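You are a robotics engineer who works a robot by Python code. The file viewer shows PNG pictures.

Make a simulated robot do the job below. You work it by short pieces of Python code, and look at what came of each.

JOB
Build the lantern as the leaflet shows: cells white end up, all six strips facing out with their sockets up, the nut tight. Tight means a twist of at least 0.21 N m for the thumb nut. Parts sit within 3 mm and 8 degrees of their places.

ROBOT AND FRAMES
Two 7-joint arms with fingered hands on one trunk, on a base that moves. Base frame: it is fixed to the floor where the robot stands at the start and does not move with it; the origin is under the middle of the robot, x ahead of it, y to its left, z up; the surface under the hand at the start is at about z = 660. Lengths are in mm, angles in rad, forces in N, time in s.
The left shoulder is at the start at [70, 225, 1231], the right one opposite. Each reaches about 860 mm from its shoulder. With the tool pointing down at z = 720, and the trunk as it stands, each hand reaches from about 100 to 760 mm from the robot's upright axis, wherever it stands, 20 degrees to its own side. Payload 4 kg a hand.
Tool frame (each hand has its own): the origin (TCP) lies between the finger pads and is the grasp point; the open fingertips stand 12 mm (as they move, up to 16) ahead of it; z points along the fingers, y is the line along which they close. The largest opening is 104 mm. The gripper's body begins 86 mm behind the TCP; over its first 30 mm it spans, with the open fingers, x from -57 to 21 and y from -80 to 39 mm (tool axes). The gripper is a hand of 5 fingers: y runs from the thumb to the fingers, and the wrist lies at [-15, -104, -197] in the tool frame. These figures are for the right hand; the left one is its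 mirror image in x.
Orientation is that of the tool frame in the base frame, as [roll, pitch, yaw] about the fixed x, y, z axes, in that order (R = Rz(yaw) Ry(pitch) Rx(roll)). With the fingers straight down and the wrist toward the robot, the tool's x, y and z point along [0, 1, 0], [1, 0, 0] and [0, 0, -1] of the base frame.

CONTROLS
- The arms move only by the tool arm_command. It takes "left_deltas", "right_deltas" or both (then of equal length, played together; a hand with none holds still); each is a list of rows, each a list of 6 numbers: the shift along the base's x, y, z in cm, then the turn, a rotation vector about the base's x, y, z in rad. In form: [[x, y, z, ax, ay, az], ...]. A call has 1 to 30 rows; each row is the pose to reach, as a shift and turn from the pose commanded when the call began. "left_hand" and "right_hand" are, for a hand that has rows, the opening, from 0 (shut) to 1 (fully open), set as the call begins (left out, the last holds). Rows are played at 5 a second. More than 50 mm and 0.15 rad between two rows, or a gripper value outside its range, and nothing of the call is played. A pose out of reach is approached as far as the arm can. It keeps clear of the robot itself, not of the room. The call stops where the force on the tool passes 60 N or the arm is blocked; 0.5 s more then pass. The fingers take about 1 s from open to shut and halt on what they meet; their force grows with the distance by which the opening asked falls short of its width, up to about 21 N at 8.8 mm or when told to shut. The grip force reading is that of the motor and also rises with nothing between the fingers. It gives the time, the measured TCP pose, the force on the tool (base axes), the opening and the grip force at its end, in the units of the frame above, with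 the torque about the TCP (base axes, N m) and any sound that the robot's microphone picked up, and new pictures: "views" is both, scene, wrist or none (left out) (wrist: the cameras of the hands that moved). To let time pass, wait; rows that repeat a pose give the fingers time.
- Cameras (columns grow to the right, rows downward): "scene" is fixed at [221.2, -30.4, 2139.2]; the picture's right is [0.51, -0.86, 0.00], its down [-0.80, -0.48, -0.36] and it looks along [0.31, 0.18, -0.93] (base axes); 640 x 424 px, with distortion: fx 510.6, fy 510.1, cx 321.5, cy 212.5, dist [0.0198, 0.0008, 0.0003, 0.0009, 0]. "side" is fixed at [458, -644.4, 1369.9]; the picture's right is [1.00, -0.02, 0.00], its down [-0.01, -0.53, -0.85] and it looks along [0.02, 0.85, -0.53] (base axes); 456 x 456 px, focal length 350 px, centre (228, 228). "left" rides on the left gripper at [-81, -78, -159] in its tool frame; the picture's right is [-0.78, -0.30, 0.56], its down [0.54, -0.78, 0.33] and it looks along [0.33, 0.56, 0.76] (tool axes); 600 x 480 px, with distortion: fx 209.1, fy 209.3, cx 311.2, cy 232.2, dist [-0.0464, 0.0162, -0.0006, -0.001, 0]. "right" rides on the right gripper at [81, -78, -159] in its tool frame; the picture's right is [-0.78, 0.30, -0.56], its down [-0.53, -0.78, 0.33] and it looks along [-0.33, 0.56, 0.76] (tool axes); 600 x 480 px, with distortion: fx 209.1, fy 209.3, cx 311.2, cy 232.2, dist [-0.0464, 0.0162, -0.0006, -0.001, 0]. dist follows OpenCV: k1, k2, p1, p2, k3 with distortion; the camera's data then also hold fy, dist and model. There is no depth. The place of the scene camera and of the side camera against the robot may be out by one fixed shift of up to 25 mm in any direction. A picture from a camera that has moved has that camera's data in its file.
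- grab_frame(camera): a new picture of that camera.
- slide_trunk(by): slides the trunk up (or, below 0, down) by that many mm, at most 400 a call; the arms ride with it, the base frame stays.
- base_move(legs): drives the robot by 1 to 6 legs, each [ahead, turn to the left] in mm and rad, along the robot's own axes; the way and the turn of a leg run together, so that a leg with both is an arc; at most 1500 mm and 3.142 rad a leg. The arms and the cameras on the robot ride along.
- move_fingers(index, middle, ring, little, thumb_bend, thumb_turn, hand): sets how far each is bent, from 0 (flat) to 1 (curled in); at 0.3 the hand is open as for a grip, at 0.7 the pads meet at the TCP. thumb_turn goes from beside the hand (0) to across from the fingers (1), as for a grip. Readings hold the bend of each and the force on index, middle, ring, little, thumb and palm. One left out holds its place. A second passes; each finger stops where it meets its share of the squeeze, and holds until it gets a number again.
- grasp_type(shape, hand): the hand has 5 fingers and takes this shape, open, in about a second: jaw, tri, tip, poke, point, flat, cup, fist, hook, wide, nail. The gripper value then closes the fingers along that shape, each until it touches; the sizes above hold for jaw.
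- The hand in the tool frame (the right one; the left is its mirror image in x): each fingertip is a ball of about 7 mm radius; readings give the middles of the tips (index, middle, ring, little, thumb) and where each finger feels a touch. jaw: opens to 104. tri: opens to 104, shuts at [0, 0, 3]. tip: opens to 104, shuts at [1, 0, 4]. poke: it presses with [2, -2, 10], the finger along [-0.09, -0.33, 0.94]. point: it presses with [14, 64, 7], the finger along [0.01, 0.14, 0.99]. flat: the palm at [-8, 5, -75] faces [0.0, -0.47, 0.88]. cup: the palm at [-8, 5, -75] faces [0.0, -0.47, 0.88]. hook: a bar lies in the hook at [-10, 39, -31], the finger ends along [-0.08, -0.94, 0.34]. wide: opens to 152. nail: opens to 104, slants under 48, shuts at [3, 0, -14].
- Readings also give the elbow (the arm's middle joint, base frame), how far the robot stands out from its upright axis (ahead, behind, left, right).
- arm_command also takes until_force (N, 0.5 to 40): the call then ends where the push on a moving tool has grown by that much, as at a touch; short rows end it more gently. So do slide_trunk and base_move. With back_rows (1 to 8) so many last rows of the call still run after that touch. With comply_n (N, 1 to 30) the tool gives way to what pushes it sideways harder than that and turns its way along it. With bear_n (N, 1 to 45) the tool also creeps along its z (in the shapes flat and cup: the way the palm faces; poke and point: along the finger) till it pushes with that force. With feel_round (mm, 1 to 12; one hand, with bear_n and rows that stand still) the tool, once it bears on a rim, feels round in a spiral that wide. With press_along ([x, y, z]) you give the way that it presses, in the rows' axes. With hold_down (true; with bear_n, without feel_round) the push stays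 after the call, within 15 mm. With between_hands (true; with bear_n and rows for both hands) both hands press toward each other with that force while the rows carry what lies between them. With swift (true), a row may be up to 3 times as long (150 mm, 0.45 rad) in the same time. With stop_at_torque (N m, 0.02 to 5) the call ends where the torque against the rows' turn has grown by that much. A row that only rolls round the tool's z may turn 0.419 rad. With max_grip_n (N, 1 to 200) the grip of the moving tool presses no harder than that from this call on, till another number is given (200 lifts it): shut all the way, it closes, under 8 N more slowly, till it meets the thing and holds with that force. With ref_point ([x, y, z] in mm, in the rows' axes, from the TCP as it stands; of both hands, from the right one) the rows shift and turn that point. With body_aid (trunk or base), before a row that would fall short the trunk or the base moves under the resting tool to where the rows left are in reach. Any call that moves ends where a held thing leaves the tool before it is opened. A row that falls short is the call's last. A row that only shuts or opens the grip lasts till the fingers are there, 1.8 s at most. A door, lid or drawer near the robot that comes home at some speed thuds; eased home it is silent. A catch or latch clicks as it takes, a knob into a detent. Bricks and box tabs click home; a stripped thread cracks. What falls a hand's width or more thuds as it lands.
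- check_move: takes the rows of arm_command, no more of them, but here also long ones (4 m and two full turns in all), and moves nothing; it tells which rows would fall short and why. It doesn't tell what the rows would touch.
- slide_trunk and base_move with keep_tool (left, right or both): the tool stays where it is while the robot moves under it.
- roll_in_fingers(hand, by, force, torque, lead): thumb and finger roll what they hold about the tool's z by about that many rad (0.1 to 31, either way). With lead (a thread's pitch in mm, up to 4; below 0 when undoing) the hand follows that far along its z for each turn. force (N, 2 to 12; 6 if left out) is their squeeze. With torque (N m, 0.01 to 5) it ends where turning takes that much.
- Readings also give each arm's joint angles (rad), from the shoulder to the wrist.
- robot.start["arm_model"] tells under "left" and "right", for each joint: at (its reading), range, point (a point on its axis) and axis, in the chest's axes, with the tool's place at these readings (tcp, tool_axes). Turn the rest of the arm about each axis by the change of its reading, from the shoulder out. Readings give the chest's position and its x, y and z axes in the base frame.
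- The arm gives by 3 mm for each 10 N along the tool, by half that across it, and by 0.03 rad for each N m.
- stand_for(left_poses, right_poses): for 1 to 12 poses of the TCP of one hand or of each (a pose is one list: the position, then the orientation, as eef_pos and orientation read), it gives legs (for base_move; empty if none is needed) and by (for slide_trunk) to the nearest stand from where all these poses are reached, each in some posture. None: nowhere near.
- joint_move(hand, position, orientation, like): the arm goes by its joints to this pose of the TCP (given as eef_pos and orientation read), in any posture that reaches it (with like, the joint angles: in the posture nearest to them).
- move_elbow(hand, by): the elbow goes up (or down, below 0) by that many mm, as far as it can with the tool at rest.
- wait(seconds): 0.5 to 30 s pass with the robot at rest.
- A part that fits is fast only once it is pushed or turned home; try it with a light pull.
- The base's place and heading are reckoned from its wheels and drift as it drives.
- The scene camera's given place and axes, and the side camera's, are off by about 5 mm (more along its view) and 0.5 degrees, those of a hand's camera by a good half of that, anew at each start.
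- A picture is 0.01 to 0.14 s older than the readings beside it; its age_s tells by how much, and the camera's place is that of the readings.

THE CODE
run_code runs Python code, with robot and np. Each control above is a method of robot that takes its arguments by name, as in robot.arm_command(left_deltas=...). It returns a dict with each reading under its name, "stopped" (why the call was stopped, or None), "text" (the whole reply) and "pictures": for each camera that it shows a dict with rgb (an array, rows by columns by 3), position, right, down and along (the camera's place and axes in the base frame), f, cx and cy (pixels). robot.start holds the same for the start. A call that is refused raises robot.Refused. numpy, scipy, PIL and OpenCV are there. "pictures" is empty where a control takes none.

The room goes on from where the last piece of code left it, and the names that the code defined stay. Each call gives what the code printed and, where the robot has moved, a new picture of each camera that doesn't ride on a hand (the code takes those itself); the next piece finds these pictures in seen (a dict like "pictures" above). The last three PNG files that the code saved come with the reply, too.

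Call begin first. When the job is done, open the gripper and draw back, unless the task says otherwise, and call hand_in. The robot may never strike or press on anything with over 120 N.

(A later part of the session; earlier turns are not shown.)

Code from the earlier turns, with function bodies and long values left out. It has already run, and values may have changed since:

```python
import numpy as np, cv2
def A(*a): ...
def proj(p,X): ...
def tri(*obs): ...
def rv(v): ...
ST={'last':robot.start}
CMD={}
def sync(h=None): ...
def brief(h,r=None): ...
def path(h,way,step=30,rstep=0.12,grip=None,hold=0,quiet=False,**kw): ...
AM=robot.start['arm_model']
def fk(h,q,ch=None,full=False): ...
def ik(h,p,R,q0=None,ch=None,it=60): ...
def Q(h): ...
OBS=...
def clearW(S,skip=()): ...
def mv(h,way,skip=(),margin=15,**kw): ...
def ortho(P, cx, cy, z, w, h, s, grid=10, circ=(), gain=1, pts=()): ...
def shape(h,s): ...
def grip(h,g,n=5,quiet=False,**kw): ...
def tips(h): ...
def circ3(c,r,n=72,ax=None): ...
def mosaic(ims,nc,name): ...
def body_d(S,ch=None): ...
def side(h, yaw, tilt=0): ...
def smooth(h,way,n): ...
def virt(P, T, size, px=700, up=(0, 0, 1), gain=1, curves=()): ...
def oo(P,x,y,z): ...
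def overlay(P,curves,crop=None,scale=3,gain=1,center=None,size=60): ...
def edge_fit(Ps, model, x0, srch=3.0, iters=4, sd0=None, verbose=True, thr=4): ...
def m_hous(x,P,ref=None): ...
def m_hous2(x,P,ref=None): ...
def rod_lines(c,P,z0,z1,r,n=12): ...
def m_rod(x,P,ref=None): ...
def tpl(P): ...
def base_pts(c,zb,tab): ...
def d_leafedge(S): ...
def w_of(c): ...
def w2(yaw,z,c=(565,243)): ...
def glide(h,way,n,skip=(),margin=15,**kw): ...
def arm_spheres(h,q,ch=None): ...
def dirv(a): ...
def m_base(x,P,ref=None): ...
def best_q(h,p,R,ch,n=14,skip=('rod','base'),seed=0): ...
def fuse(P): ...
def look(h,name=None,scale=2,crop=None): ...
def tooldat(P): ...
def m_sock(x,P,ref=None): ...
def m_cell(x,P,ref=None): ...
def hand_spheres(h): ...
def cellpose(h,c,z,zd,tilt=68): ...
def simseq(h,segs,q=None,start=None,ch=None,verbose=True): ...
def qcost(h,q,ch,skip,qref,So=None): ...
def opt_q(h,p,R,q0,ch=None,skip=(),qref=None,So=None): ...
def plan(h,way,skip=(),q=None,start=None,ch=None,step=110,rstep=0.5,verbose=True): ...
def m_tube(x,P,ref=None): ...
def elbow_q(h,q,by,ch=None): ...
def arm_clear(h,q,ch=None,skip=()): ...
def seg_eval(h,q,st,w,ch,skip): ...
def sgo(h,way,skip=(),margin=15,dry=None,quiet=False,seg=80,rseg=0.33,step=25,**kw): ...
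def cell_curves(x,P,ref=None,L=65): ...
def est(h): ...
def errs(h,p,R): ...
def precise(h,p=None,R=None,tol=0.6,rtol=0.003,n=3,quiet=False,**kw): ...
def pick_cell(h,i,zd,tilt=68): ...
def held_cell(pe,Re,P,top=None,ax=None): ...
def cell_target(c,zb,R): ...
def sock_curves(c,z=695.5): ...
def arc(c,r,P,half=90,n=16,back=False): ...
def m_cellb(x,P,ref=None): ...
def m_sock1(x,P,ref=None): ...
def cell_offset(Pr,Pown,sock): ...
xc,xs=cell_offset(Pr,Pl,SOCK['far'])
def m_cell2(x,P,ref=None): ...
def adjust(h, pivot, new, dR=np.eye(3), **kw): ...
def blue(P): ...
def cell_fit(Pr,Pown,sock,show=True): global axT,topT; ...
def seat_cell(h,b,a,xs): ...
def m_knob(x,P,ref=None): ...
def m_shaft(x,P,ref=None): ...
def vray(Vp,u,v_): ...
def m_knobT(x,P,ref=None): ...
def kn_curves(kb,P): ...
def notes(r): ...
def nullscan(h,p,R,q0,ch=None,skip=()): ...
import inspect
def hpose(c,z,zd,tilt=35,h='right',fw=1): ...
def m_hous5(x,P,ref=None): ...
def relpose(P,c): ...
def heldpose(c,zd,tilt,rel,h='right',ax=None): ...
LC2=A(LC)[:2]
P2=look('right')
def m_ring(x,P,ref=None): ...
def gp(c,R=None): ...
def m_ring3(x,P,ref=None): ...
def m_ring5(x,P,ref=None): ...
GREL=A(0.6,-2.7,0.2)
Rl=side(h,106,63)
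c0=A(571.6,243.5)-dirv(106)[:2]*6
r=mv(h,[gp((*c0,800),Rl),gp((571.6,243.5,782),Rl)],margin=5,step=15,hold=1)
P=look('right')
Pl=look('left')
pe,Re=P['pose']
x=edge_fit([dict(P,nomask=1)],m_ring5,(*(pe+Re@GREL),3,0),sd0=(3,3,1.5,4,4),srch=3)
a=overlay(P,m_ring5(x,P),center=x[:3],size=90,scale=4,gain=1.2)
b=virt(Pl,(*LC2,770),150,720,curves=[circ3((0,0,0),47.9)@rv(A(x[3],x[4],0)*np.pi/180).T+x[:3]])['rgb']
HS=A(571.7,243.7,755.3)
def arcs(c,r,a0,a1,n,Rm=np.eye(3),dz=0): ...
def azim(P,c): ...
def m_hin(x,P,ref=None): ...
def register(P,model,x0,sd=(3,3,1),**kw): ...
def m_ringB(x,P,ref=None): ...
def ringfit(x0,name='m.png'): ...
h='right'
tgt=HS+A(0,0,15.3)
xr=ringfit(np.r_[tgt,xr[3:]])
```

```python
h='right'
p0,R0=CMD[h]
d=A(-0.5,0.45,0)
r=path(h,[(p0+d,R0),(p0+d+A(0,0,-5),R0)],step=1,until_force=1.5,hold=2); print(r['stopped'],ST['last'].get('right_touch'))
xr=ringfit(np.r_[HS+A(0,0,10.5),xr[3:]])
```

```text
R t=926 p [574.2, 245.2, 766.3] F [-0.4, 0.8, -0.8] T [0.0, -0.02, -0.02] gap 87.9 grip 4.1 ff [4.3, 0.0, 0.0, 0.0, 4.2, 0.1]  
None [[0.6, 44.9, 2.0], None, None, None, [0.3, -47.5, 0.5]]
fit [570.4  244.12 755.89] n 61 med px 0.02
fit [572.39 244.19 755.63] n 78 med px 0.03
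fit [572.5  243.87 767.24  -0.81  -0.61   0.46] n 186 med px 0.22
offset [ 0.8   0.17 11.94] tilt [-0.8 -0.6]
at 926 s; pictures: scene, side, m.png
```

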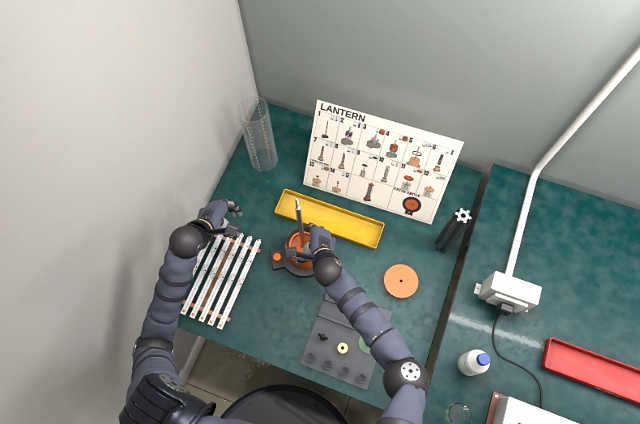

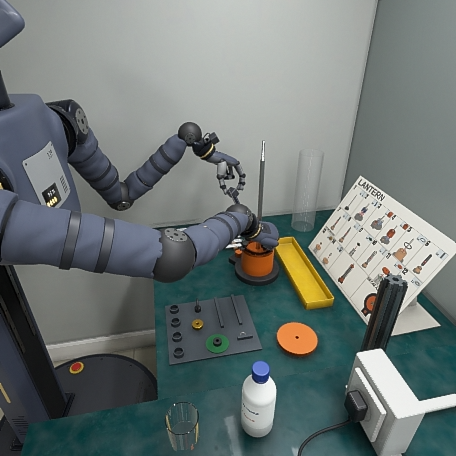

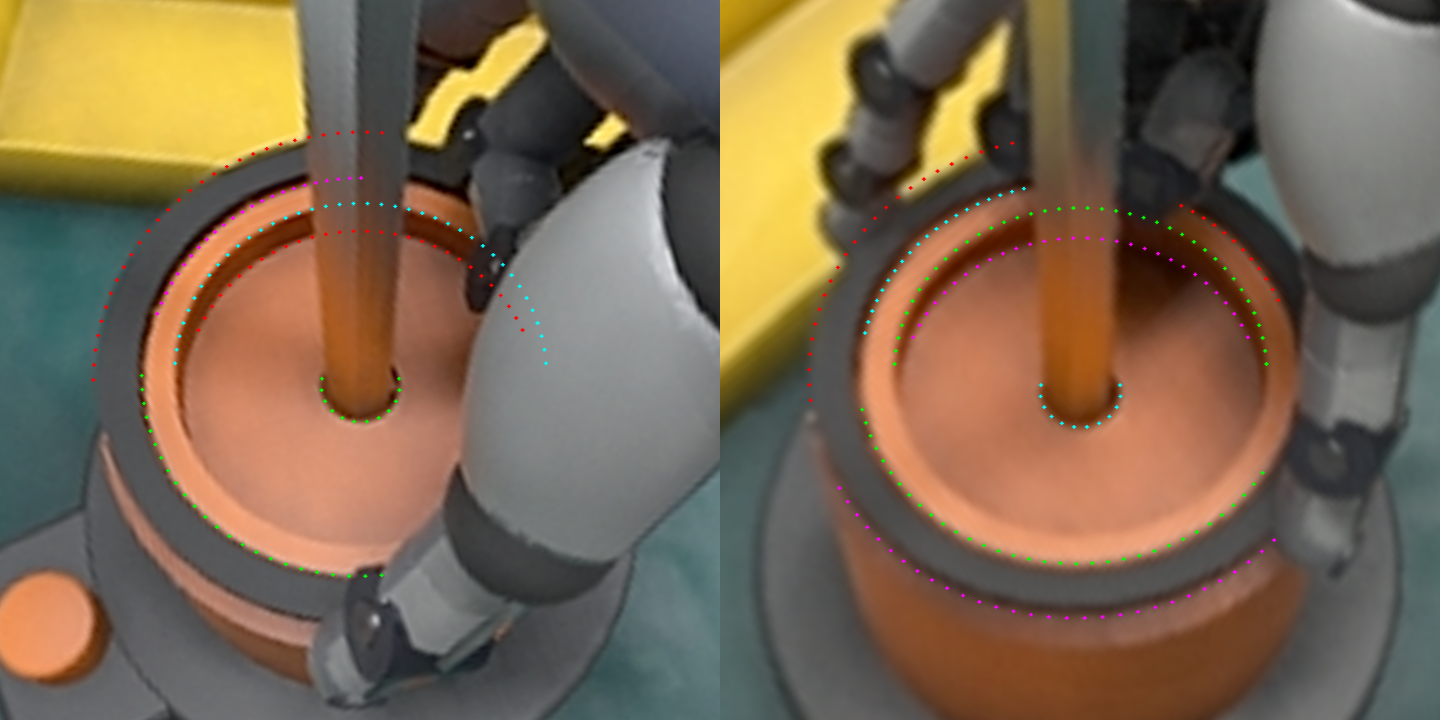

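```python
h='right'
p0,R0=CMD[h]
r=path(h,[(p0+A(-0.3,0,-5),R0)],step=0.8,until_force=1.5,hold=2); print(r['stopped'],r.get('right_touch'))
xr=ringfit(np.r_[HS+A(0,0,7.5),0,0,0.4])
```

```text
R t=928 p [573.8, 244.5, 763.6] F [0.9, 0.2, 1.1] T [-0.03, 0.0, -0.02] gap 88.0 grip 3.7 ff [4.3, 0.0, 0.0, 0.1, 5.0, 0.0] STOP: stopped in row 7 (right hand): the force on the tool changed by as much as was asked; the commanded pose now lies on the row's line, as far along as the tool got 
stopped in row 7 (right hand): the force on the tool changed by as much as was asked; the commanded pose now lies on the row's line, as far along as the tool got [[-0.4, 45.0, 2.7], None, None, None, [0.0, -48.7, 3.0]]
fit [570.4  244.22 756.12] n 62 med px 0.03
fit [572.48 244.15 755.44] n 77 med px 0.04
fit [572.23 243.65 766.04  -3.72  -1.89   0.62] n 169 med px 0.25
offset [ 0.53 -0.05 10.74] tilt [-3.7 -1.9]
at 928 s; pictures: scene, side, m.png
```

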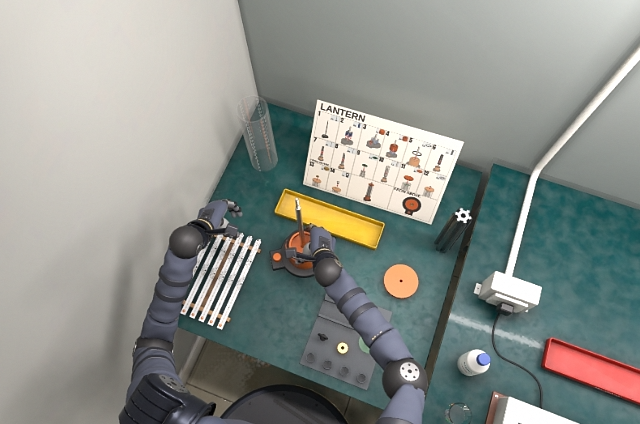

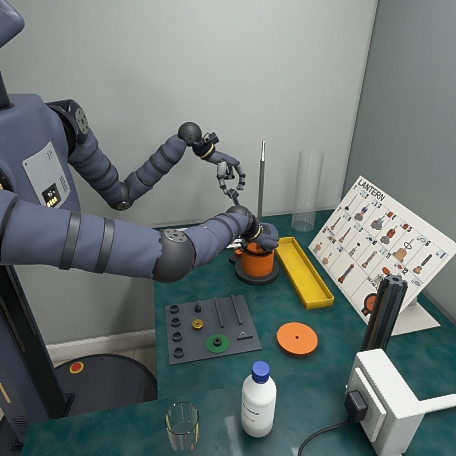

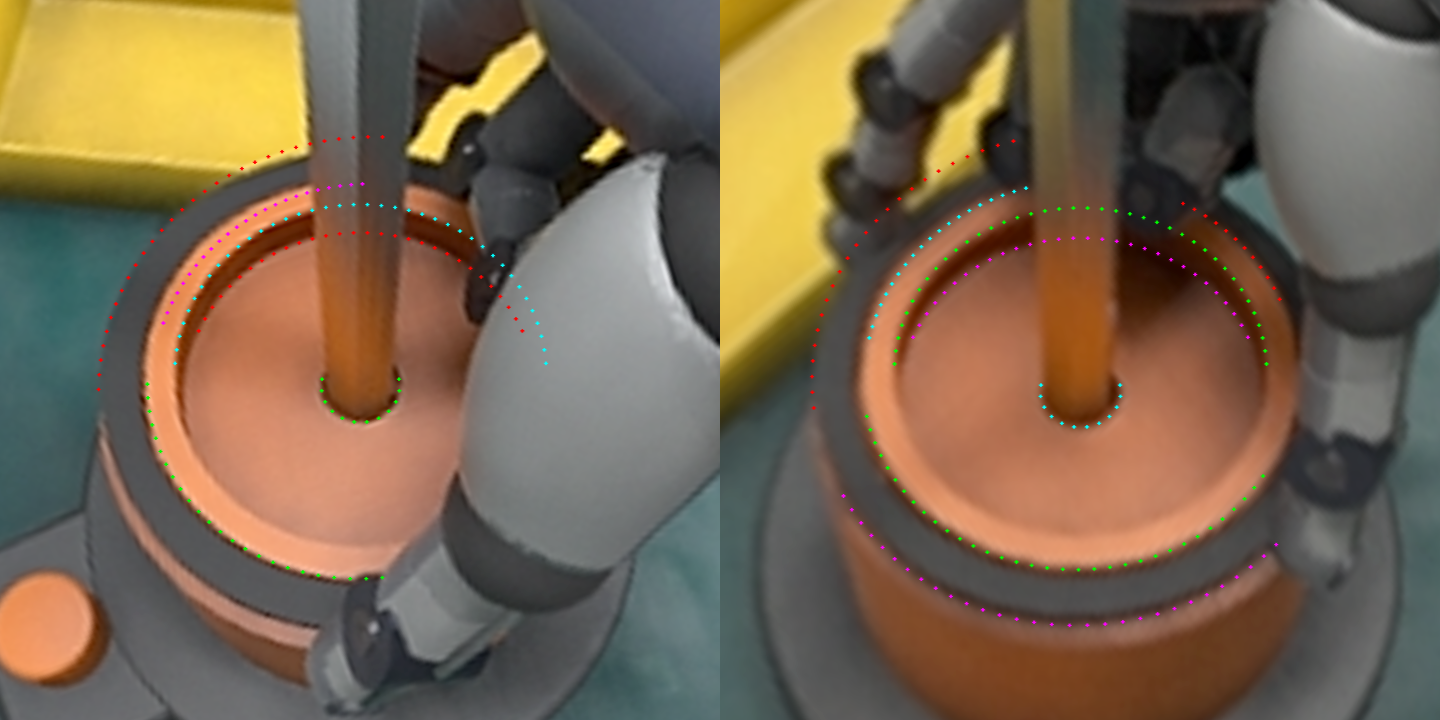

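```python
h='right'
p0,R0=CMD[h]
path(h,[(p0+A(0,0,0.8),R0)],quiet=True)
grip(h,1.0,n=5)
sync(h); p0,R0=CMD[h]
mv(h,[(p0+A(0,0,15),R0),(p0+A(0,0,45)-dirv(106)*25,R0),(p0+A(0,0,60)-dirv(106)*90,R0)],skip=('housing','lip'),margin=5,step=12)
P=look('right'); Pl=look('left')
Ps=[register(p,m_hin,HS) for p in (P,Pl)]
def m_ringS(x,P,ref=None):
    c=A(x[:3]); Rm=rv(A(x[3],x[4],0)*np.pi/180); a=azim(P,HS)
    return [arcs(c,48.1,a+90,a+140,16,Rm),arcs(c,48.1,a+220,a+270,16,Rm),arcs(c,48.1,a-80,a+80,30,Rm,-3)]
x=edge_fit(Ps,m_ringS,(*(HS+A(0,0,3)),0,0),sd0=(2,2,2,2,2))
ims=[virt(p,HS+A(0,0,5),130,720,gain=1.2,curves=[circ3(HS+A(0,0,3),48)])['rgb'] for p in Ps]
mosaic(ims,2,'m.png')
```

```text
R t=930 p [574.0, 243.5, 763.4] F [-0.4, -0.4, 0.3] T [0.04, 0.0, -0.03] gap 100.0 grip 0.0 ff [0.0, 0.0, 0.0, 0.1, 0.1, 0.0]  
R t=933 p [597.5, 158.0, 822.9] F [-0.2, 0.6, 0.0] T [0.03, 0.0, 0.03] gap 100.0 grip 0.1 ff [0.0, 0.0, 0.0, 0.0, 0.0, 0.1]  
fit [570.92 243.99 755.14] n 79 med px 0.02
fit [572.47 244.13 755.36] n 82 med px 0.23
fit [571.88 244.05 758.87   1.34  -2.48] n 119 med px 0.23
at 933 s; pictures: scene, side, m.png
```

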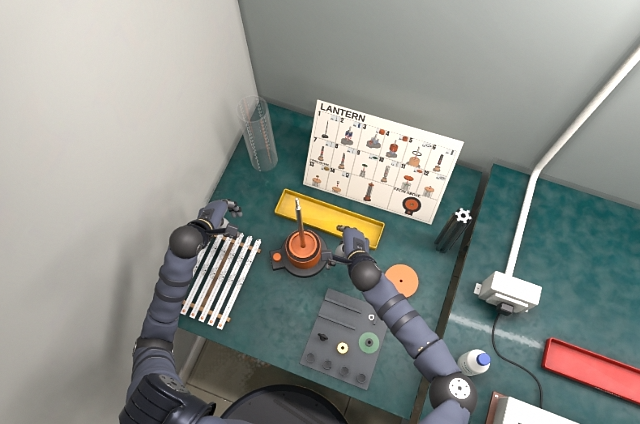

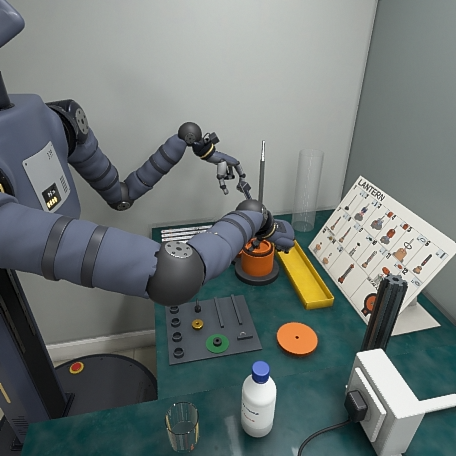

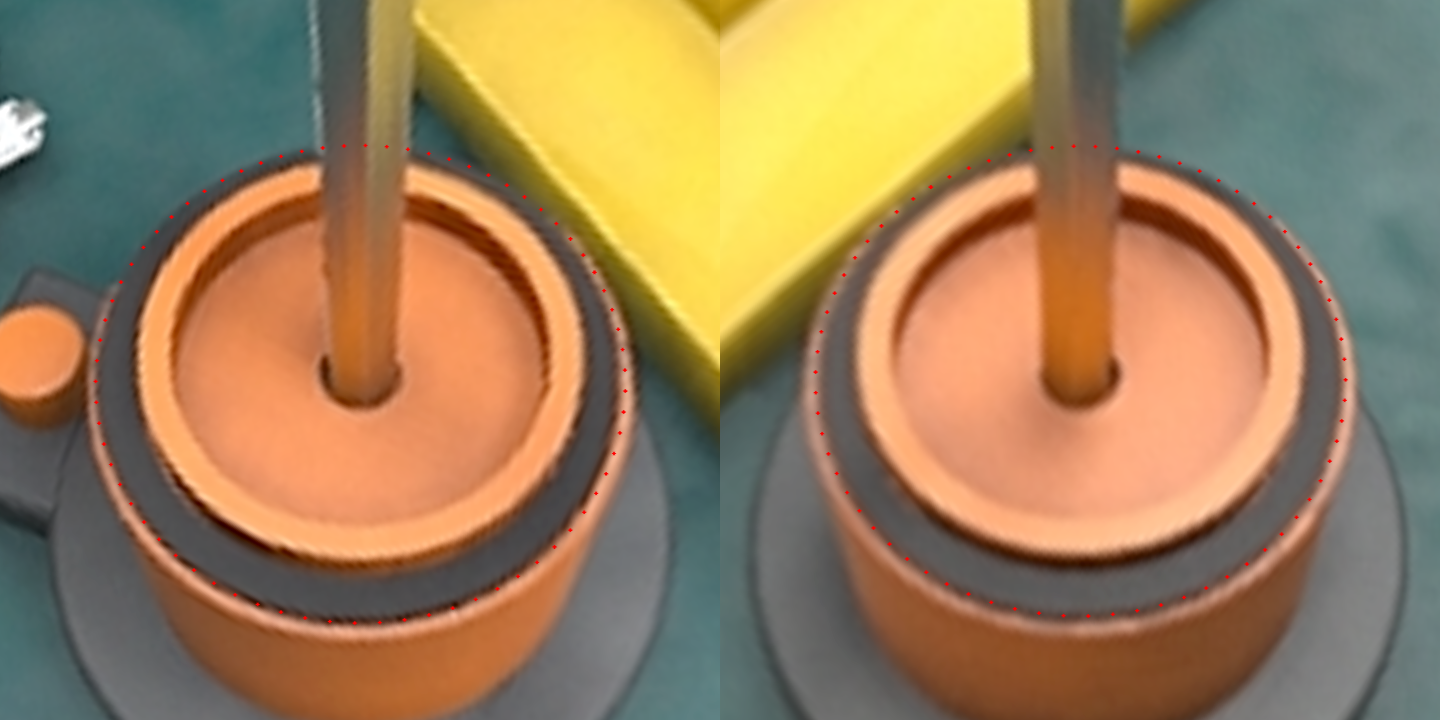

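```python
h='right'
shape(h,'jaw'); print(tips(h))
CC=A(815,-100)
for tilt in (3,15):
  for z in (830,860):
    print('==',tilt,z)
    d=(Q(h),CMD[h],None)
    R=side(h,40,tilt)
    for w in [(A(640,20,960),side(h,70,35)),(A(*CC,960)-dirv(40)*90,R),(A(*CC,z)-dirv(40)*90,R),(A(*CC,z),R),(A(*CC,1000),R),(A(620,120,z+450),side(h,65,tilt)),(A(*LC2,z+450),side(h,74,tilt)),(A(*LC2,z+95),side(h,74,tilt))]:
        d=sgo(h,[w],skip=('core',),dry=d[:3])
```

```text
[[  5.3  56.8   2.9]
 [-11.3  51.6   5.4]
 [-27.6  49.5   1.9]
 [-43.8  47.7 -13.5]
 [  0.5 -59.9   1.9]]
== 3 830
dry [640.  20. 960.] (75.5, 'dev') 0 elbow moves [] [ 1.13  0.53 -1.25  1.76 -2.71  0.89 -1.08] elbow [ 338. -376. 1022.] arm/body 76 252
dry [ 746. -158.  960.] (15.0, 'box') 0.177 elbow moves [] [ 0.51 -0.34  0.34  1.5  -2.79  0.5  -2.38] elbow [ 238. -121.  878.] arm/body 25 48
dry [ 746. -158.  830.] (-23.0, 'box') 0.0 elbow moves [] [ 0.4  -0.05  0.01  1.16 -2.34  0.05 -2.46] elbow [ 218. -210.  848.] arm/body -0 57
dry [ 815. -100.  830.] (-11.0, 'box') 0.001 elbow moves [] [ 0.72 -0.05 -0.25  0.65 -2.29 -0.22 -2.31] elbow [ 302. -203.  909.] arm/body 34 126
dry [ 815. -100. 1000.] (38.5, 'box') 0.06 elbow moves [] [ 0.76 -0.34  0.35  1.14 -2.8   0.34 -2.41] elbow [ 299. -121.  928.] arm/body 73 109
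dry [ 620.  120. 1280.] (77.8, 'box') 0.223 elbow moves [] [ 1.02 -0.34 -0.17  1.65 -2.8   1.18 -1.77] elbow [ 344. -111.  997.] arm/body 158 154
dry [ 572.  244. 1280.] (143.6, 'rod') 0.212 elbow moves [9] [ 1.6  -0.   -1.19  1.57 -2.8   1.01 -0.52] elbow [ 400. -205. 1160.] arm/body 209 219
dry [572. 244. 925.] (7.2, 'rod') 0.523 elbow moves [-8, -8] [ 2.08 -0.34 -2.51  1.69 -2.8   0.94  0.97] elbow [ 346. -103. 1279.] arm/body 194 158
== 3 860
dry [640.  20. 960.] (75.5, 'dev') 0 elbow moves [] [ 1.13  0.53 -1.25  1.76 -2.71  0.89 -1.08] elbow [ 338. -376. 1022.] arm/body 76 252
dry [ 746. -158.  960.] (15.0, 'box') 0.177 elbow moves [] [ 0.51 -0.34  0.34  1.5  -2.79  0.5  -2.38] elbow [ 238. -121.  878.] arm/body 25 48
dry [ 746. -158.  860.] (-23.0, 'box') 0.0 elbow moves [] [ 0.41 -0.14  0.14  1.26 -2.46  0.19 -2.47] elbow [ 218. -181.  851.] arm/body -0 41
dry [ 815. -100.  860.] (-11.0, 'box') 0.001 elbow moves [] [ 0.68 -0.14 -0.    0.8  -2.4  -0.06 -2.45] elbow [ 291. -179.  901.] arm/body 44 108
dry [ 815. -100. 1000.] (38.5, 'box') 0.06 elbow moves [] [ 0.76 -0.34  0.35  1.14 -2.8   0.34 -2.41] elbow [ 299. -121.  928.] arm/body 73 109
dry [ 620.  120. 1310.] (78.3, 'bottle') 0.229 elbow moves [] [ 1.12 -0.34 -0.16  1.6  -2.8   1.22 -1.73] elbow [ 357. -111. 1025.] arm/body 164 167
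dry [ 572.  244. 1310.] (167.1, 'bottle') 0.207 elbow moves [10] [ 1.53 -0.09 -1.    1.52 -2.8   1.07 -0.72] elbow [ 398. -180. 1140.] arm/body 199 212
dry [572. 244. 955.] (7.0, 'rod') 0.397 elbow moves [9, -15] [ 2.05 -0.34 -2.51  1.57 -2.8   0.89  0.9 ] elbow [ 350. -103. 1271.] arm/body 166 161
== 15 830
dry [640.  20. 960.] (75.5, 'dev') 0 elbow moves [] [ 1.13  0.53 -1.25  1.76 -2.71  0.89 -1.08] elbow [ 338. -376. 1022.] arm/body 76 252
dry [ 746. -158.  960.] (10.4, 'box') 0.23 elbow moves [25, -44] [ 0.56 -0.34  0.42  1.51 -2.8   0.68 -2.53] elbow [ 253. -122.  888.] arm/body 24 63
dry [ 746. -158.  830.] (-31.1, 'box') 0.09 elbow moves [] [ 0.46 -0.31  0.38  1.28 -2.74  0.39 -2.59] elbow [ 228. -132.  868.] arm/body 3 37
dry [ 815. -100.  830.] (-15.1, 'box') 0.0 elbow moves [] [ 0.72 -0.32  0.43  0.83 -2.8   0.15 -2.61] elbow [ 293. -130.  918.] arm/body 61 103
dry [ 815. -100. 1000.] (25.2, 'box') 0.181 elbow moves [] [ 0.81 -0.34  0.45  1.12 -2.8   0.48 -2.59] elbow [ 311. -123.  941.] arm/body 66 120
dry [ 620.  120. 1280.] (72.2, 'bottle') 0.255 elbow moves [-14] [ 2.35  0.24 -2.01  1.65 -2.31  0.67 -0.09] elbow [ 306. -286. 1366.] arm/body 311 203
dry [ 572.  244. 1280.] (148.5, 'rod') 0 elbow moves [] [ 2.33 -0.01 -1.92  1.49 -2.26  0.63 -0.1 ] elbow [ 314. -203. 1365.] arm/body 262 171
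dry [572. 244. 925.] (-4.0, 'rod') 0.207 elbow moves [] [ 2.01 -0.34 -2.51  1.49 -2.8   0.89  0.91] elbow [ 354. -103. 1260.] arm/body 151 165
== 15 860
dry [640.  20. 960.] (75.5, 'dev') 0 elbow moves [] [ 1.13  0.53 -1.25  1.76 -2.71  0.89 -1.08] elbow [ 338. -376. 1022.] arm/body 76 252
dry [ 746. -158.  960.] (10.4, 'box') 0.23 elbow moves [25, -44] [ 0.56 -0.34  0.42  1.51 -2.8   0.68 -2.53] elbow [ 253. -122.  888.] arm/body 24 63
dry [ 746. -158.  860.] (-30.0, 'box') 0.087 elbow moves [] [ 0.48 -0.34  0.41  1.36 -2.8   0.47 -2.56] elbow [ 232. -122.  874.] arm/body 0 41
dry [ 815. -100.  860.] (-17.1, 'box') 0.03 elbow moves [] [ 0.73 -0.34  0.46  0.9  -2.8   0.22 -2.64] elbow [ 294. -123.  922.] arm/body 58 103
dry [ 815. -100. 1000.] (24.7, 'box') 0.181 elbow moves [] [ 0.81 -0.34  0.45  1.12 -2.8   0.48 -2.59] elbow [ 311. -123.  941.] arm/body 66 120
dry [ 620.  120. 1310.] (72.6, 'bottle') 0.263 elbow moves [-15] [ 2.24  0.29 -1.79  1.6  -2.22  0.78 -0.36] elbow [ 326. -300. 1339.] arm/body 330 214
dry [ 572.  244. 1310.] (177.3, 'rod') 0 elbow moves [] [ 2.22  0.02 -1.72  1.43 -2.19  0.74 -0.36] elbow [ 335. -213. 1341.] arm/body 284 180
dry [572. 244. 955.] (-4.0, 'rod') 0.172 elbow moves [24] [ 2.11 -0.34 -2.51  1.54 -2.8   0.87  0.97] elbow [ 342. -103. 1287.] arm/body 155 156
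at 934 s; pictures: scene, side
```

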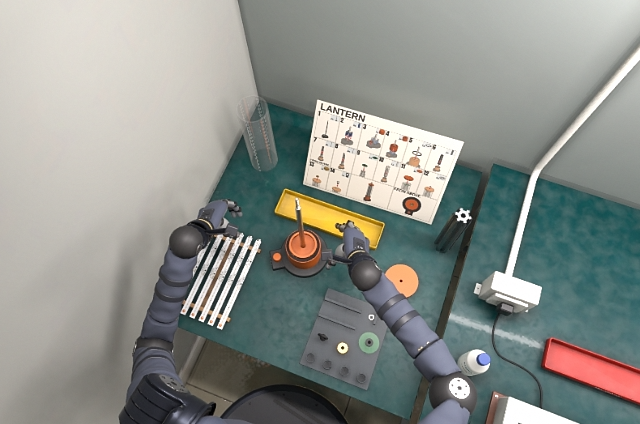

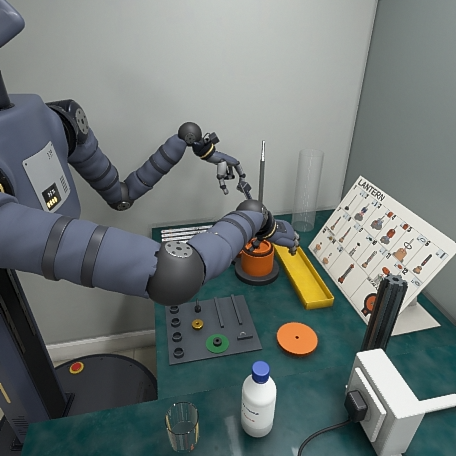

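```python
h='right'
print(np.array(AM[h]['range']).round(2).tolist())
import copy
ch0=A(ST['last']['chest position']); print(ch0)
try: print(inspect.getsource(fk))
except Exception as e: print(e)
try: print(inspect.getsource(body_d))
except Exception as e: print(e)
def scanq(h,p,R,ch=None,skip=(),n=10,seed=0):
    rng=np.random.default_rng(seed); out=[]; lo,hi=np.array(AM[h]['range']).T
    for i in range(n):
        q0=Q(h)+rng.normal(size=7)*A(.4,.3,.6,.3,.6,.4,.5)*(i>0)
        q,e=ik(h,p,R,np.clip(q0,lo+.1,hi-.1),ch,it=40)
        if e<2e-3:
            S=arm_spheres(h,q,ch)[0]; c=clearW(S,skip); m=np.minimum(q-lo,hi-q); m[1]+=0.15; m[3]+=0.2
            out.append((min(c[0],body_d(S,ch),m.min()*150),c,m.min(),q))
    return max(out,key=lambda o:o[0]) if out else None
for tilt in (35,50,62):
  for zd in (40,70,100):
    o=scanq(h,A(*CC,885),side(h,zd,tilt),skip=('core',))
    print(tilt,zd,None if o is None else (round(o[0]),o[1],round(o[2],2),o[3].round(2)))
```

```text
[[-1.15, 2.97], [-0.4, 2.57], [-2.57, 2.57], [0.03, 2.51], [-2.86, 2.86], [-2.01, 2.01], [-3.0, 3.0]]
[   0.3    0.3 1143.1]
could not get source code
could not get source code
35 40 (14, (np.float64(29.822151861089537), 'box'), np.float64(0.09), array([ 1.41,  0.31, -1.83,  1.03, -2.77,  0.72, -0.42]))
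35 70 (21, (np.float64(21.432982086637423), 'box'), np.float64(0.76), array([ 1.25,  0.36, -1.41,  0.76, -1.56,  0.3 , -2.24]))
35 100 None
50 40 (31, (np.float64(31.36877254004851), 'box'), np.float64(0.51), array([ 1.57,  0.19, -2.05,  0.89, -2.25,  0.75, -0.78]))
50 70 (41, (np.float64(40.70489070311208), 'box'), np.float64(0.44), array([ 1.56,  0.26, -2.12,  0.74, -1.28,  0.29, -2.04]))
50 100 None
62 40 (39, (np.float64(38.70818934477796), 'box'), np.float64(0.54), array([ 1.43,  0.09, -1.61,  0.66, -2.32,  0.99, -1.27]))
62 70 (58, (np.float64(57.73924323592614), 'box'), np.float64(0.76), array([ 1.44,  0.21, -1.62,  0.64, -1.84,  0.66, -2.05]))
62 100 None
at 934 s; pictures: none, as the robot has not moved
```

```python
h='right'
shape(h,'tri'); print(tips(h))
way=[(A(640,60,940),side(h,90,58)),(A(*CC,965)-dirv(70)*35,side(h,68,56))]
sgo(h,way,dry=(Q(h),CMD[h],None))
sgo(h,way)
P1=look('right','right.png',2)
mosaic([ortho(P1,815,-100,904.5,80,80,11,grid=10)],1,'m.png')
```

```text
[[  7.8  58.    2.5]
 [ -9.9  59.4   4.1]
 [-25.8  -7.7 -52.2]
 [-37.1  -9.1 -55.4]
 [  0.5 -59.9   1.9]]
dry [ 803. -133.  965.] (33.9, 'core') 0 elbow moves [] [ 1.47  0.41 -1.42  0.92 -1.98  0.79 -1.95] elbow [ 379. -339. 1114.] arm/body 159 263
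R t=942 p [801.8, -131.5, 964.6] F [0.2, -0.3, -0.1] T [0.04, -0.01, 0.01] gap 102.6 grip 0.2 ff [0.0, 0.0, 0.1, 0.0, 0.1, 0.0]  
  q [ 1.461  0.417 -1.415  0.937 -1.99   0.784 -1.934] elbow [378.6, -341.2, 1113.3] out [870.0, 270.0, 486.0, 412.0] chest z 1143.0 clear (np.float64(63.1779806630921), 'core')
at 942 s; pictures: scene, side, right.png, m.png
```

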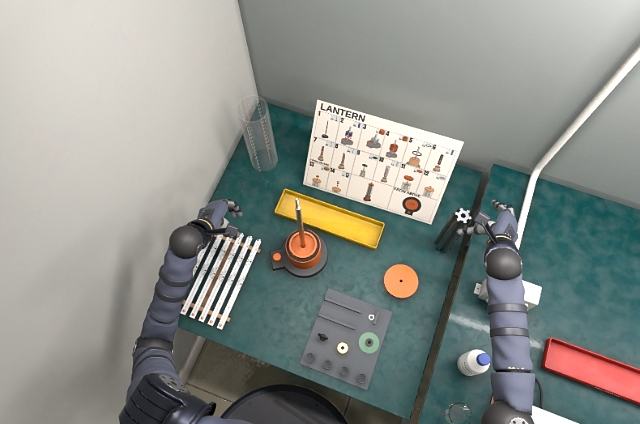

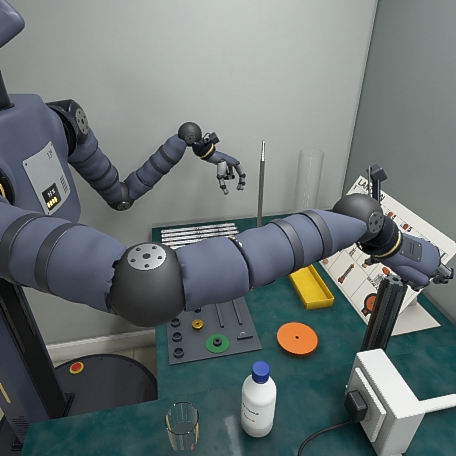

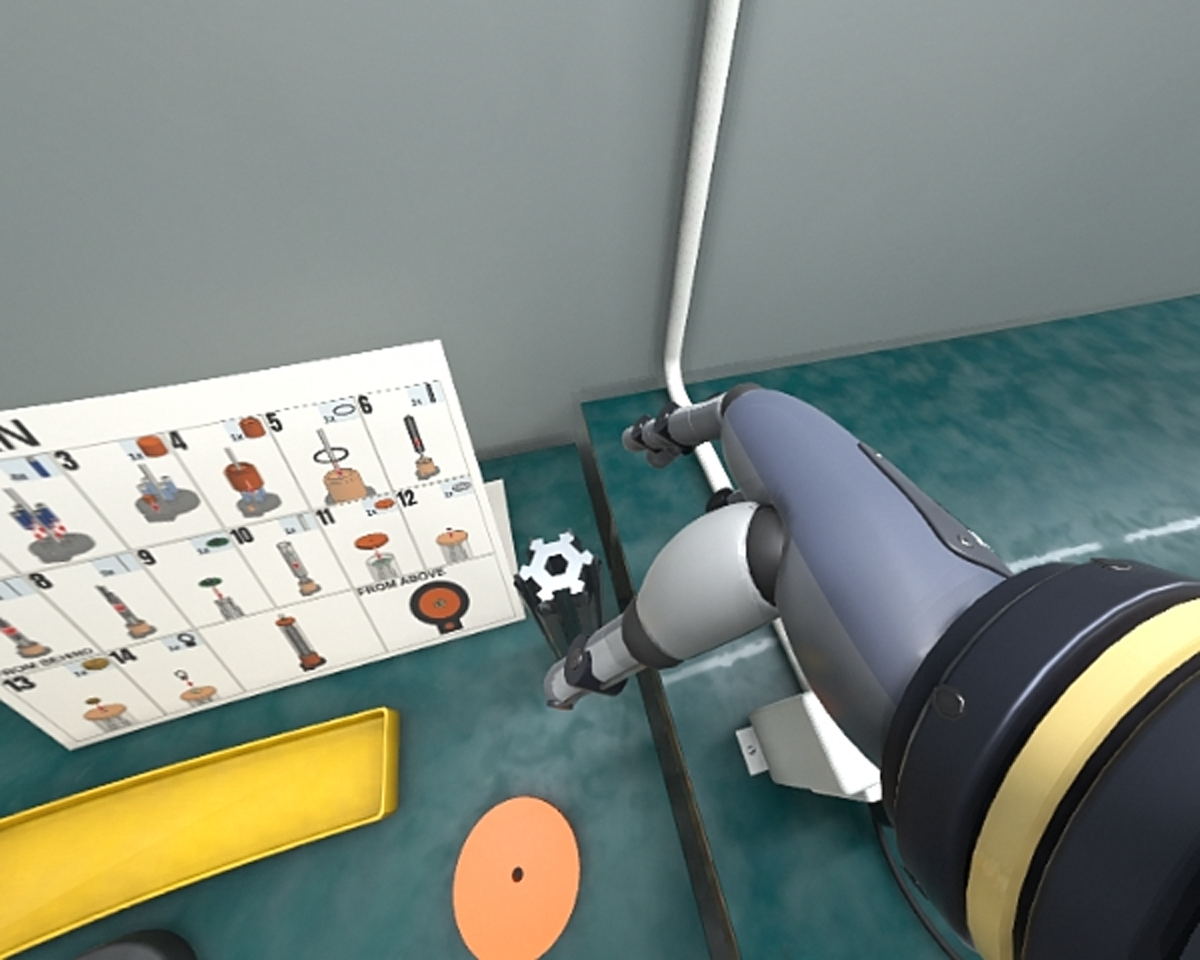

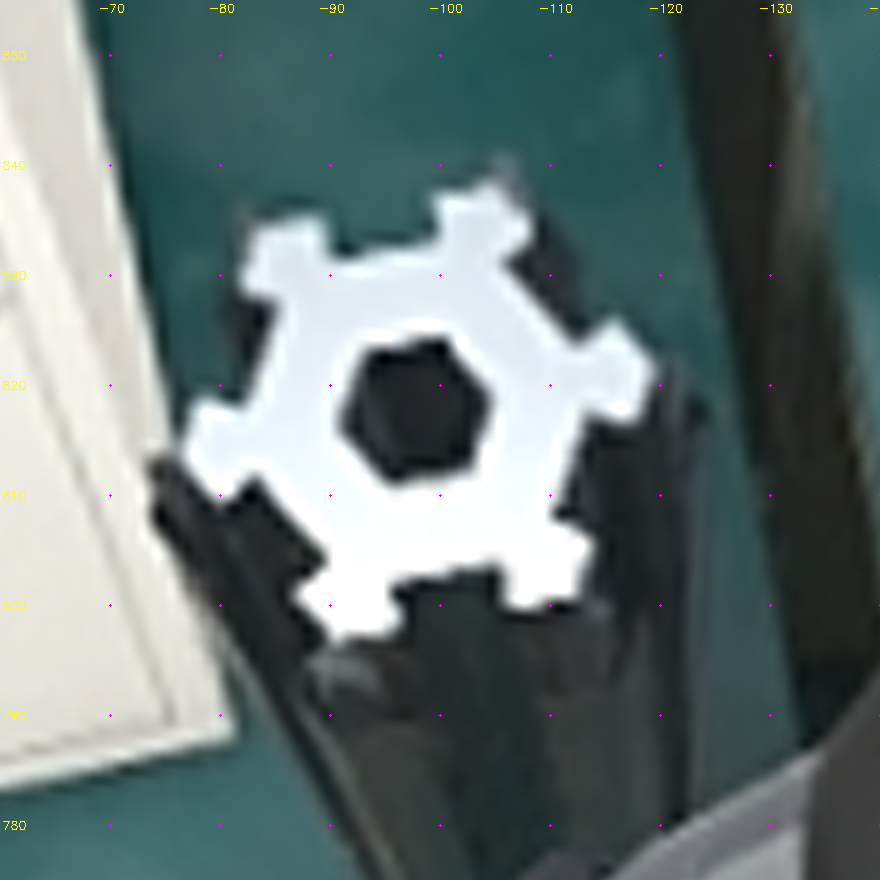

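```python
h='right'
sgo(h,[(A(*CC,915)-dirv(70)*75+dirv(-20)*0,side(h,68,48))],margin=12)
P2=look('right')
def core_top(x,a=19.3,gw=5.0,ga=14.5,b=6.5,n=5):
    c=A(x[:3]); cs=[]
    Rm=rv(A(x[4],x[5],0)*np.pi/180) if len(x)>5 else np.eye(3)
    for k in range(6):
        nn=dirv(x[3]+60*k); t=dirv(x[3]+60*k+90); hw=a*np.tan(np.pi/6)
        L=[(nn*ga-t*(gw-1.3),nn*ga+t*(gw-1.3)),(nn*a+t*(gw+1),nn*a+t*(hw-1)),(nn*a-t*(gw+1),nn*a-t*(hw-1)),(nn*(ga+1.2)+t*gw,nn*(a-1)+t*gw),(nn*(ga+1.2)-t*gw,nn*(a-1)-t*gw),(nn*b-t*2.6,nn*b+t*2.6)]
        cs+=[np.linspace(p,q,n)@Rm.T+c for p,q in L]
    return cs
def m_core8(x,P,ref=None): return core_top(x[:4],*x[4:8])
xc=edge_fit([dict(P1,nomask=1)],lambda x,P,ref=None: core_top((x[0],x[1],904.5,x[2]),*x[3:7]),(817.5,-98,10,19.3,5,14.5,6.5),srch=1.5,sd0=(3,3,3,1,1,1,1))
a=virt(P1,(817.5,-98,900),80,720,curves=[np.vstack(core_top((xc[0],xc[1],904.5,xc[2]),*xc[3:7]))])['rgb']
b=virt(P2,(817.5,-98,895),80,720,gain=1.8,curves=[np.vstack(core_top((xc[0],xc[1],904.5,xc[2]),*xc[3:7]))])['rgb']
mosaic([a,b],2,'m.png')
mosaic([virt(P2,(817.5,-98,880),(100,110),1000,gain=2.0)['rgb']],1,'m2.png')
```

```text
Traceback (most recent call last):
  File "code132", line 3, in <module>
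    sgo(h,[(A(*CC,915)-dirv(70)*75+dirv(-20)*0,side(h,68,48))],margin=12)
    ~~~^^^^^^^^^^^^^^^^^^^^^^^^^^^^^^^^^^^^^^^^^^^^^^^^^^^^^^^^^^^^^^^^^^
  File "code71", line 29, in sgo
    if res[3][0]<margin or res[4]>0.01: raise RuntimeError('DRY %s e=%.3f'%(res[3],res[4]))
                                        ^^^^^^^^^^^^^^^^^^^^^^^^^^^^^^^^^^^^^^^^^^^^^^^^^^^
RuntimeError: DRY (8.0, 'box') e=0.000
at 942 s; pictures: none, as the robot has not moved
```

```python
h='right'
sgo(h,[(A(770,-130,965),side(h,68,52)),(A(735,-100,915),side(h,66,46))],margin=15)
P2=look('right')
def core_top(x,a=19.3,gw=5.0,ga=14.5,b=6.5,n=5):
    c=A(x[:3]); cs=[]
    Rm=rv(A(x[4],x[5],0)*np.pi/180) if len(x)>5 else np.eye(3)
    for k in range(6):
        nn=dirv(x[3]+60*k); t=dirv(x[3]+60*k+90); hw=a*np.tan(np.pi/6)
        L=[(nn*ga-t*(gw-1.3),nn*ga+t*(gw-1.3)),(nn*a+t*(gw+1),nn*a+t*(hw-1)),(nn*a-t*(gw+1),nn*a-t*(hw-1)),(nn*(ga+1.2)+t*gw,nn*(a-1)+t*gw),(nn*(ga+1.2)-t*gw,nn*(a-1)-t*gw),(nn*b-t*2.6,nn*b+t*2.6)]
        cs+=[np.linspace(p,q,n)@Rm.T+c for p,q in L]
    return cs
xc=edge_fit([dict(P1,nomask=1)],lambda x,P,ref=None: core_top((x[0],x[1],904.5,x[2]),*x[3:7]),(817.5,-98,10,19.3,5,14.5,6.5),srch=1.5,sd0=(3,3,3,1,1,1,1))
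a=virt(P1,(817.5,-98,900),80,720,curves=[np.vstack(core_top((xc[0],xc[1],904.5,xc[2]),*xc[3:7]))])['rgb']
b=virt(P2,(817.5,-98,895),80,720,gain=1.8,curves=[np.vstack(core_top((xc[0],xc[1],904.5,xc[2]),*xc[3:7]))])['rgb']
mosaic([a,b],2,'m.png')
mosaic([virt(P2,(817.5,-98,880),(100,110),1000,gain=2.0)['rgb']],1,'m2.png')
```

```text
Traceback (most recent call last):
  File "code133", line 3, in <module>
    sgo(h,[(A(770,-130,965),side(h,68,52)),(A(735,-100,915),side(h,66,46))],margin=15)
    ~~~^^^^^^^^^^^^^^^^^^^^^^^^^^^^^^^^^^^^^^^^^^^^^^^^^^^^^^^^^^^^^^^^^^^^^^^^^^^^^^^
  File "code71", line 29, in sgo
    if res[3][0]<margin or res[4]>0.01: raise RuntimeError('DRY %s e=%.3f'%(res[3],res[4]))
                                        ^^^^^^^^^^^^^^^^^^^^^^^^^^^^^^^^^^^^^^^^^^^^^^^^^^^
RuntimeError: DRY (5.6, 'core') e=0.000
at 942 s; pictures: none, as the robot has not moved
```

```python
h='right'
OBS['core']=((817.5,-98),27,906)
way=[(A(730,-110,965),side(h,68,52)),(A(700,-95,915),side(h,66,44))]
sgo(h,way,dry=(Q(h),CMD[h],None))
sgo(h,way,margin=15)
P2=look('right')
def core_top(x,a=19.3,gw=5.0,ga=14.5,b=6.5,n=5):
    c=A(x[:3]); cs=[]
    Rm=rv(A(x[4],x[5],0)*np.pi/180) if len(x)>5 else np.eye(3)
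    for k in range(6):
        nn=dirv(x[3]+60*k); t=dirv(x[3]+60*k+90); hw=a*np.tan(np.pi/6)
        L=[(nn*ga-t*(gw-1.3),nn*ga+t*(gw-1.3)),(nn*a+t*(gw+1),nn*a+t*(hw-1)),(nn*a-t*(gw+1),nn*a-t*(hw-1)),(nn*(ga+1.2)+t*gw,nn*(a-1)+t*gw),(nn*(ga+1.2)-t*gw,nn*(a-1)-t*gw),(nn*b-t*2.6,nn*b+t*2.6)]
        cs+=[np.linspace(p,q,n)@Rm.T+c for p,q in L]
    return cs
xc=edge_fit([dict(P1,nomask=1)],lambda x,P,ref=None: core_top((x[0],x[1],904.5,x[2]),*x[3:7]),(817.5,-98,10,19.3,5,14.5,6.5),srch=1.5,sd0=(3,3,3,1,1,1,1))
a=virt(P1,(817.5,-98,900),80,720,curves=[np.vstack(core_top((xc[0],xc[1],904.5,xc[2]),*xc[3:7]))])['rgb']
b=virt(P2,(817.5,-98,895),80,720,gain=1.8,curves=[np.vstack(core_top((xc[0],xc[1],904.5,xc[2]),*xc[3:7]))])['rgb']
mosaic([a,b],2,'m.png')
mosaic([virt(P2,(817.5,-98,880),(100,110),1000,gain=2.0)['rgb']],1,'m2.png')
```

```text
dry [700. -95. 915.] (30.4, 'core') 0 elbow moves [] [ 1.25  0.67 -1.41  1.55 -2.49  0.73 -1.25] elbow [ 328. -415. 1060.] arm/body 95 283
R t=944 p [699.7, -92.7, 915.2] F [-0.6, 0.0, 0.1] T [0.0, 0.01, 0.0] gap 102.6 grip 0.1 ff [0.1, 0.0, 0.0, 0.0, 0.1, 0.1]  
  q [ 1.232  0.67  -1.389  1.557 -2.508  0.737 -1.25 ] elbow [325.4, -414.9, 1055.9] out [767.0, 270.0, 486.0, 488.0] chest z 1144.0 clear (np.float64(30.660172554426076), 'core')
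fit [817.53 -97.79  10.61  19.11   5.13  14.8    6.29] n 180 med px 0.01
at 944 s; pictures: scene, side, m.png, m2.png
```

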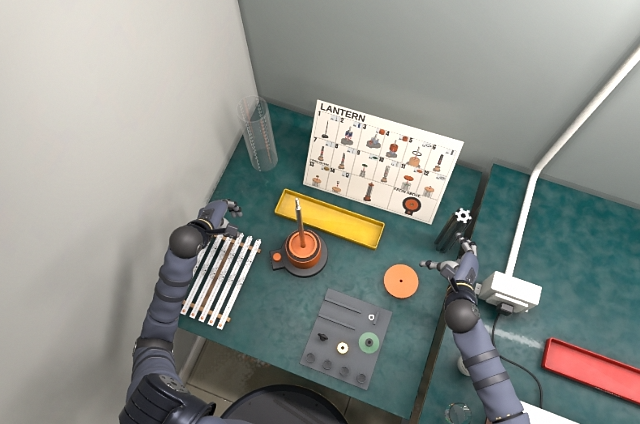

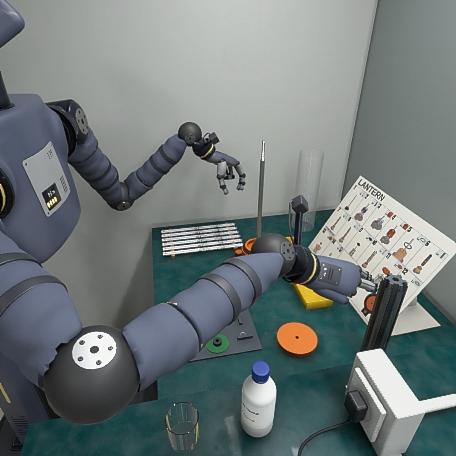

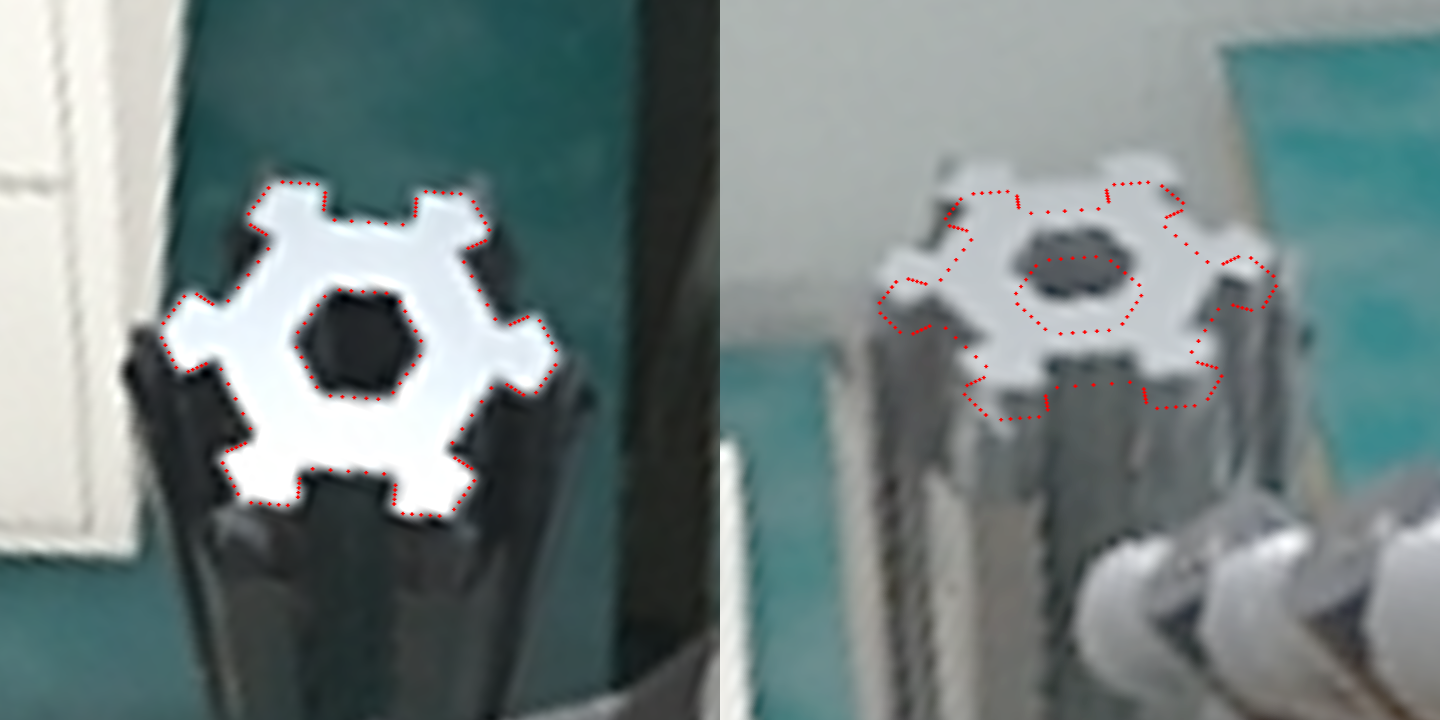

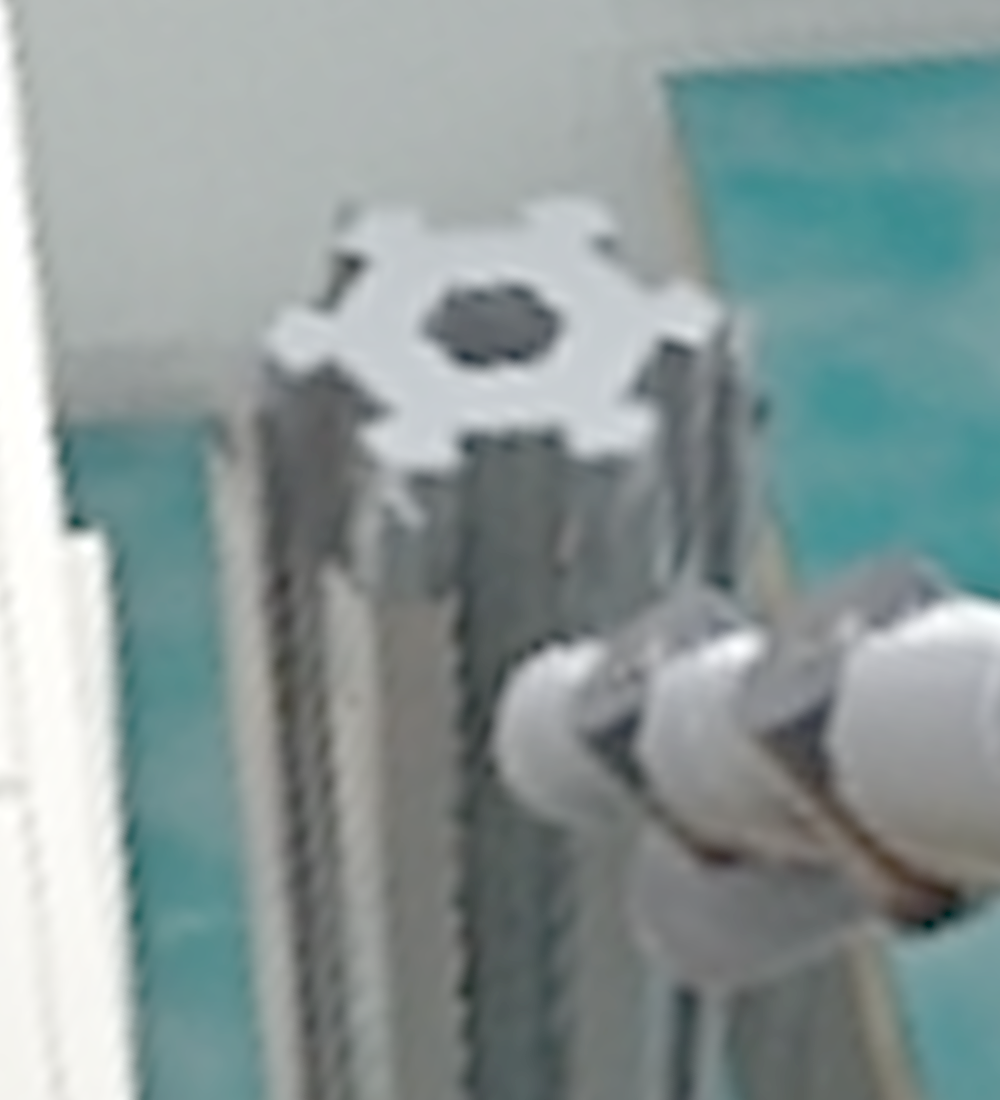

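```python
c,_=None,None
T=tri((P1,proj(P1,A(817.53,-97.79,904.5))),(P2,proj(P2,A(817.5,-98,909.5)))); print(T)
T=T[0] if isinstance(T,tuple) else T
xc=edge_fit([dict(P1,nomask=1),dict(P2,nomask=1)],lambda x,P,ref=None: core_top(x[:4],*x[4:8]),(*T[:3],10.5,18.8,5,14.5,6.3),srch=1.5,sd0=(3,3,3,3,1,1,1,1))
a=virt(P1,(817.5,-98,900),80,720,curves=[np.vstack(core_top(xc[:4],*xc[4:8]))])['rgb']
b=virt(P2,(817.5,-98,895),80,720,gain=1.8,curves=[np.vstack(core_top(xc[:4],*xc[4:8]))])['rgb']
mosaic([a,b],2,'m.png')
```

```text
(array([814.54 , -98.413, 911.883]), array([0.2, 0.2]))
fit [814.96 -98.2  910.83  10.67  18.59   4.99  14.39   6.08] n 360 med px 0.23
at 944 s; pictures: m.png
```

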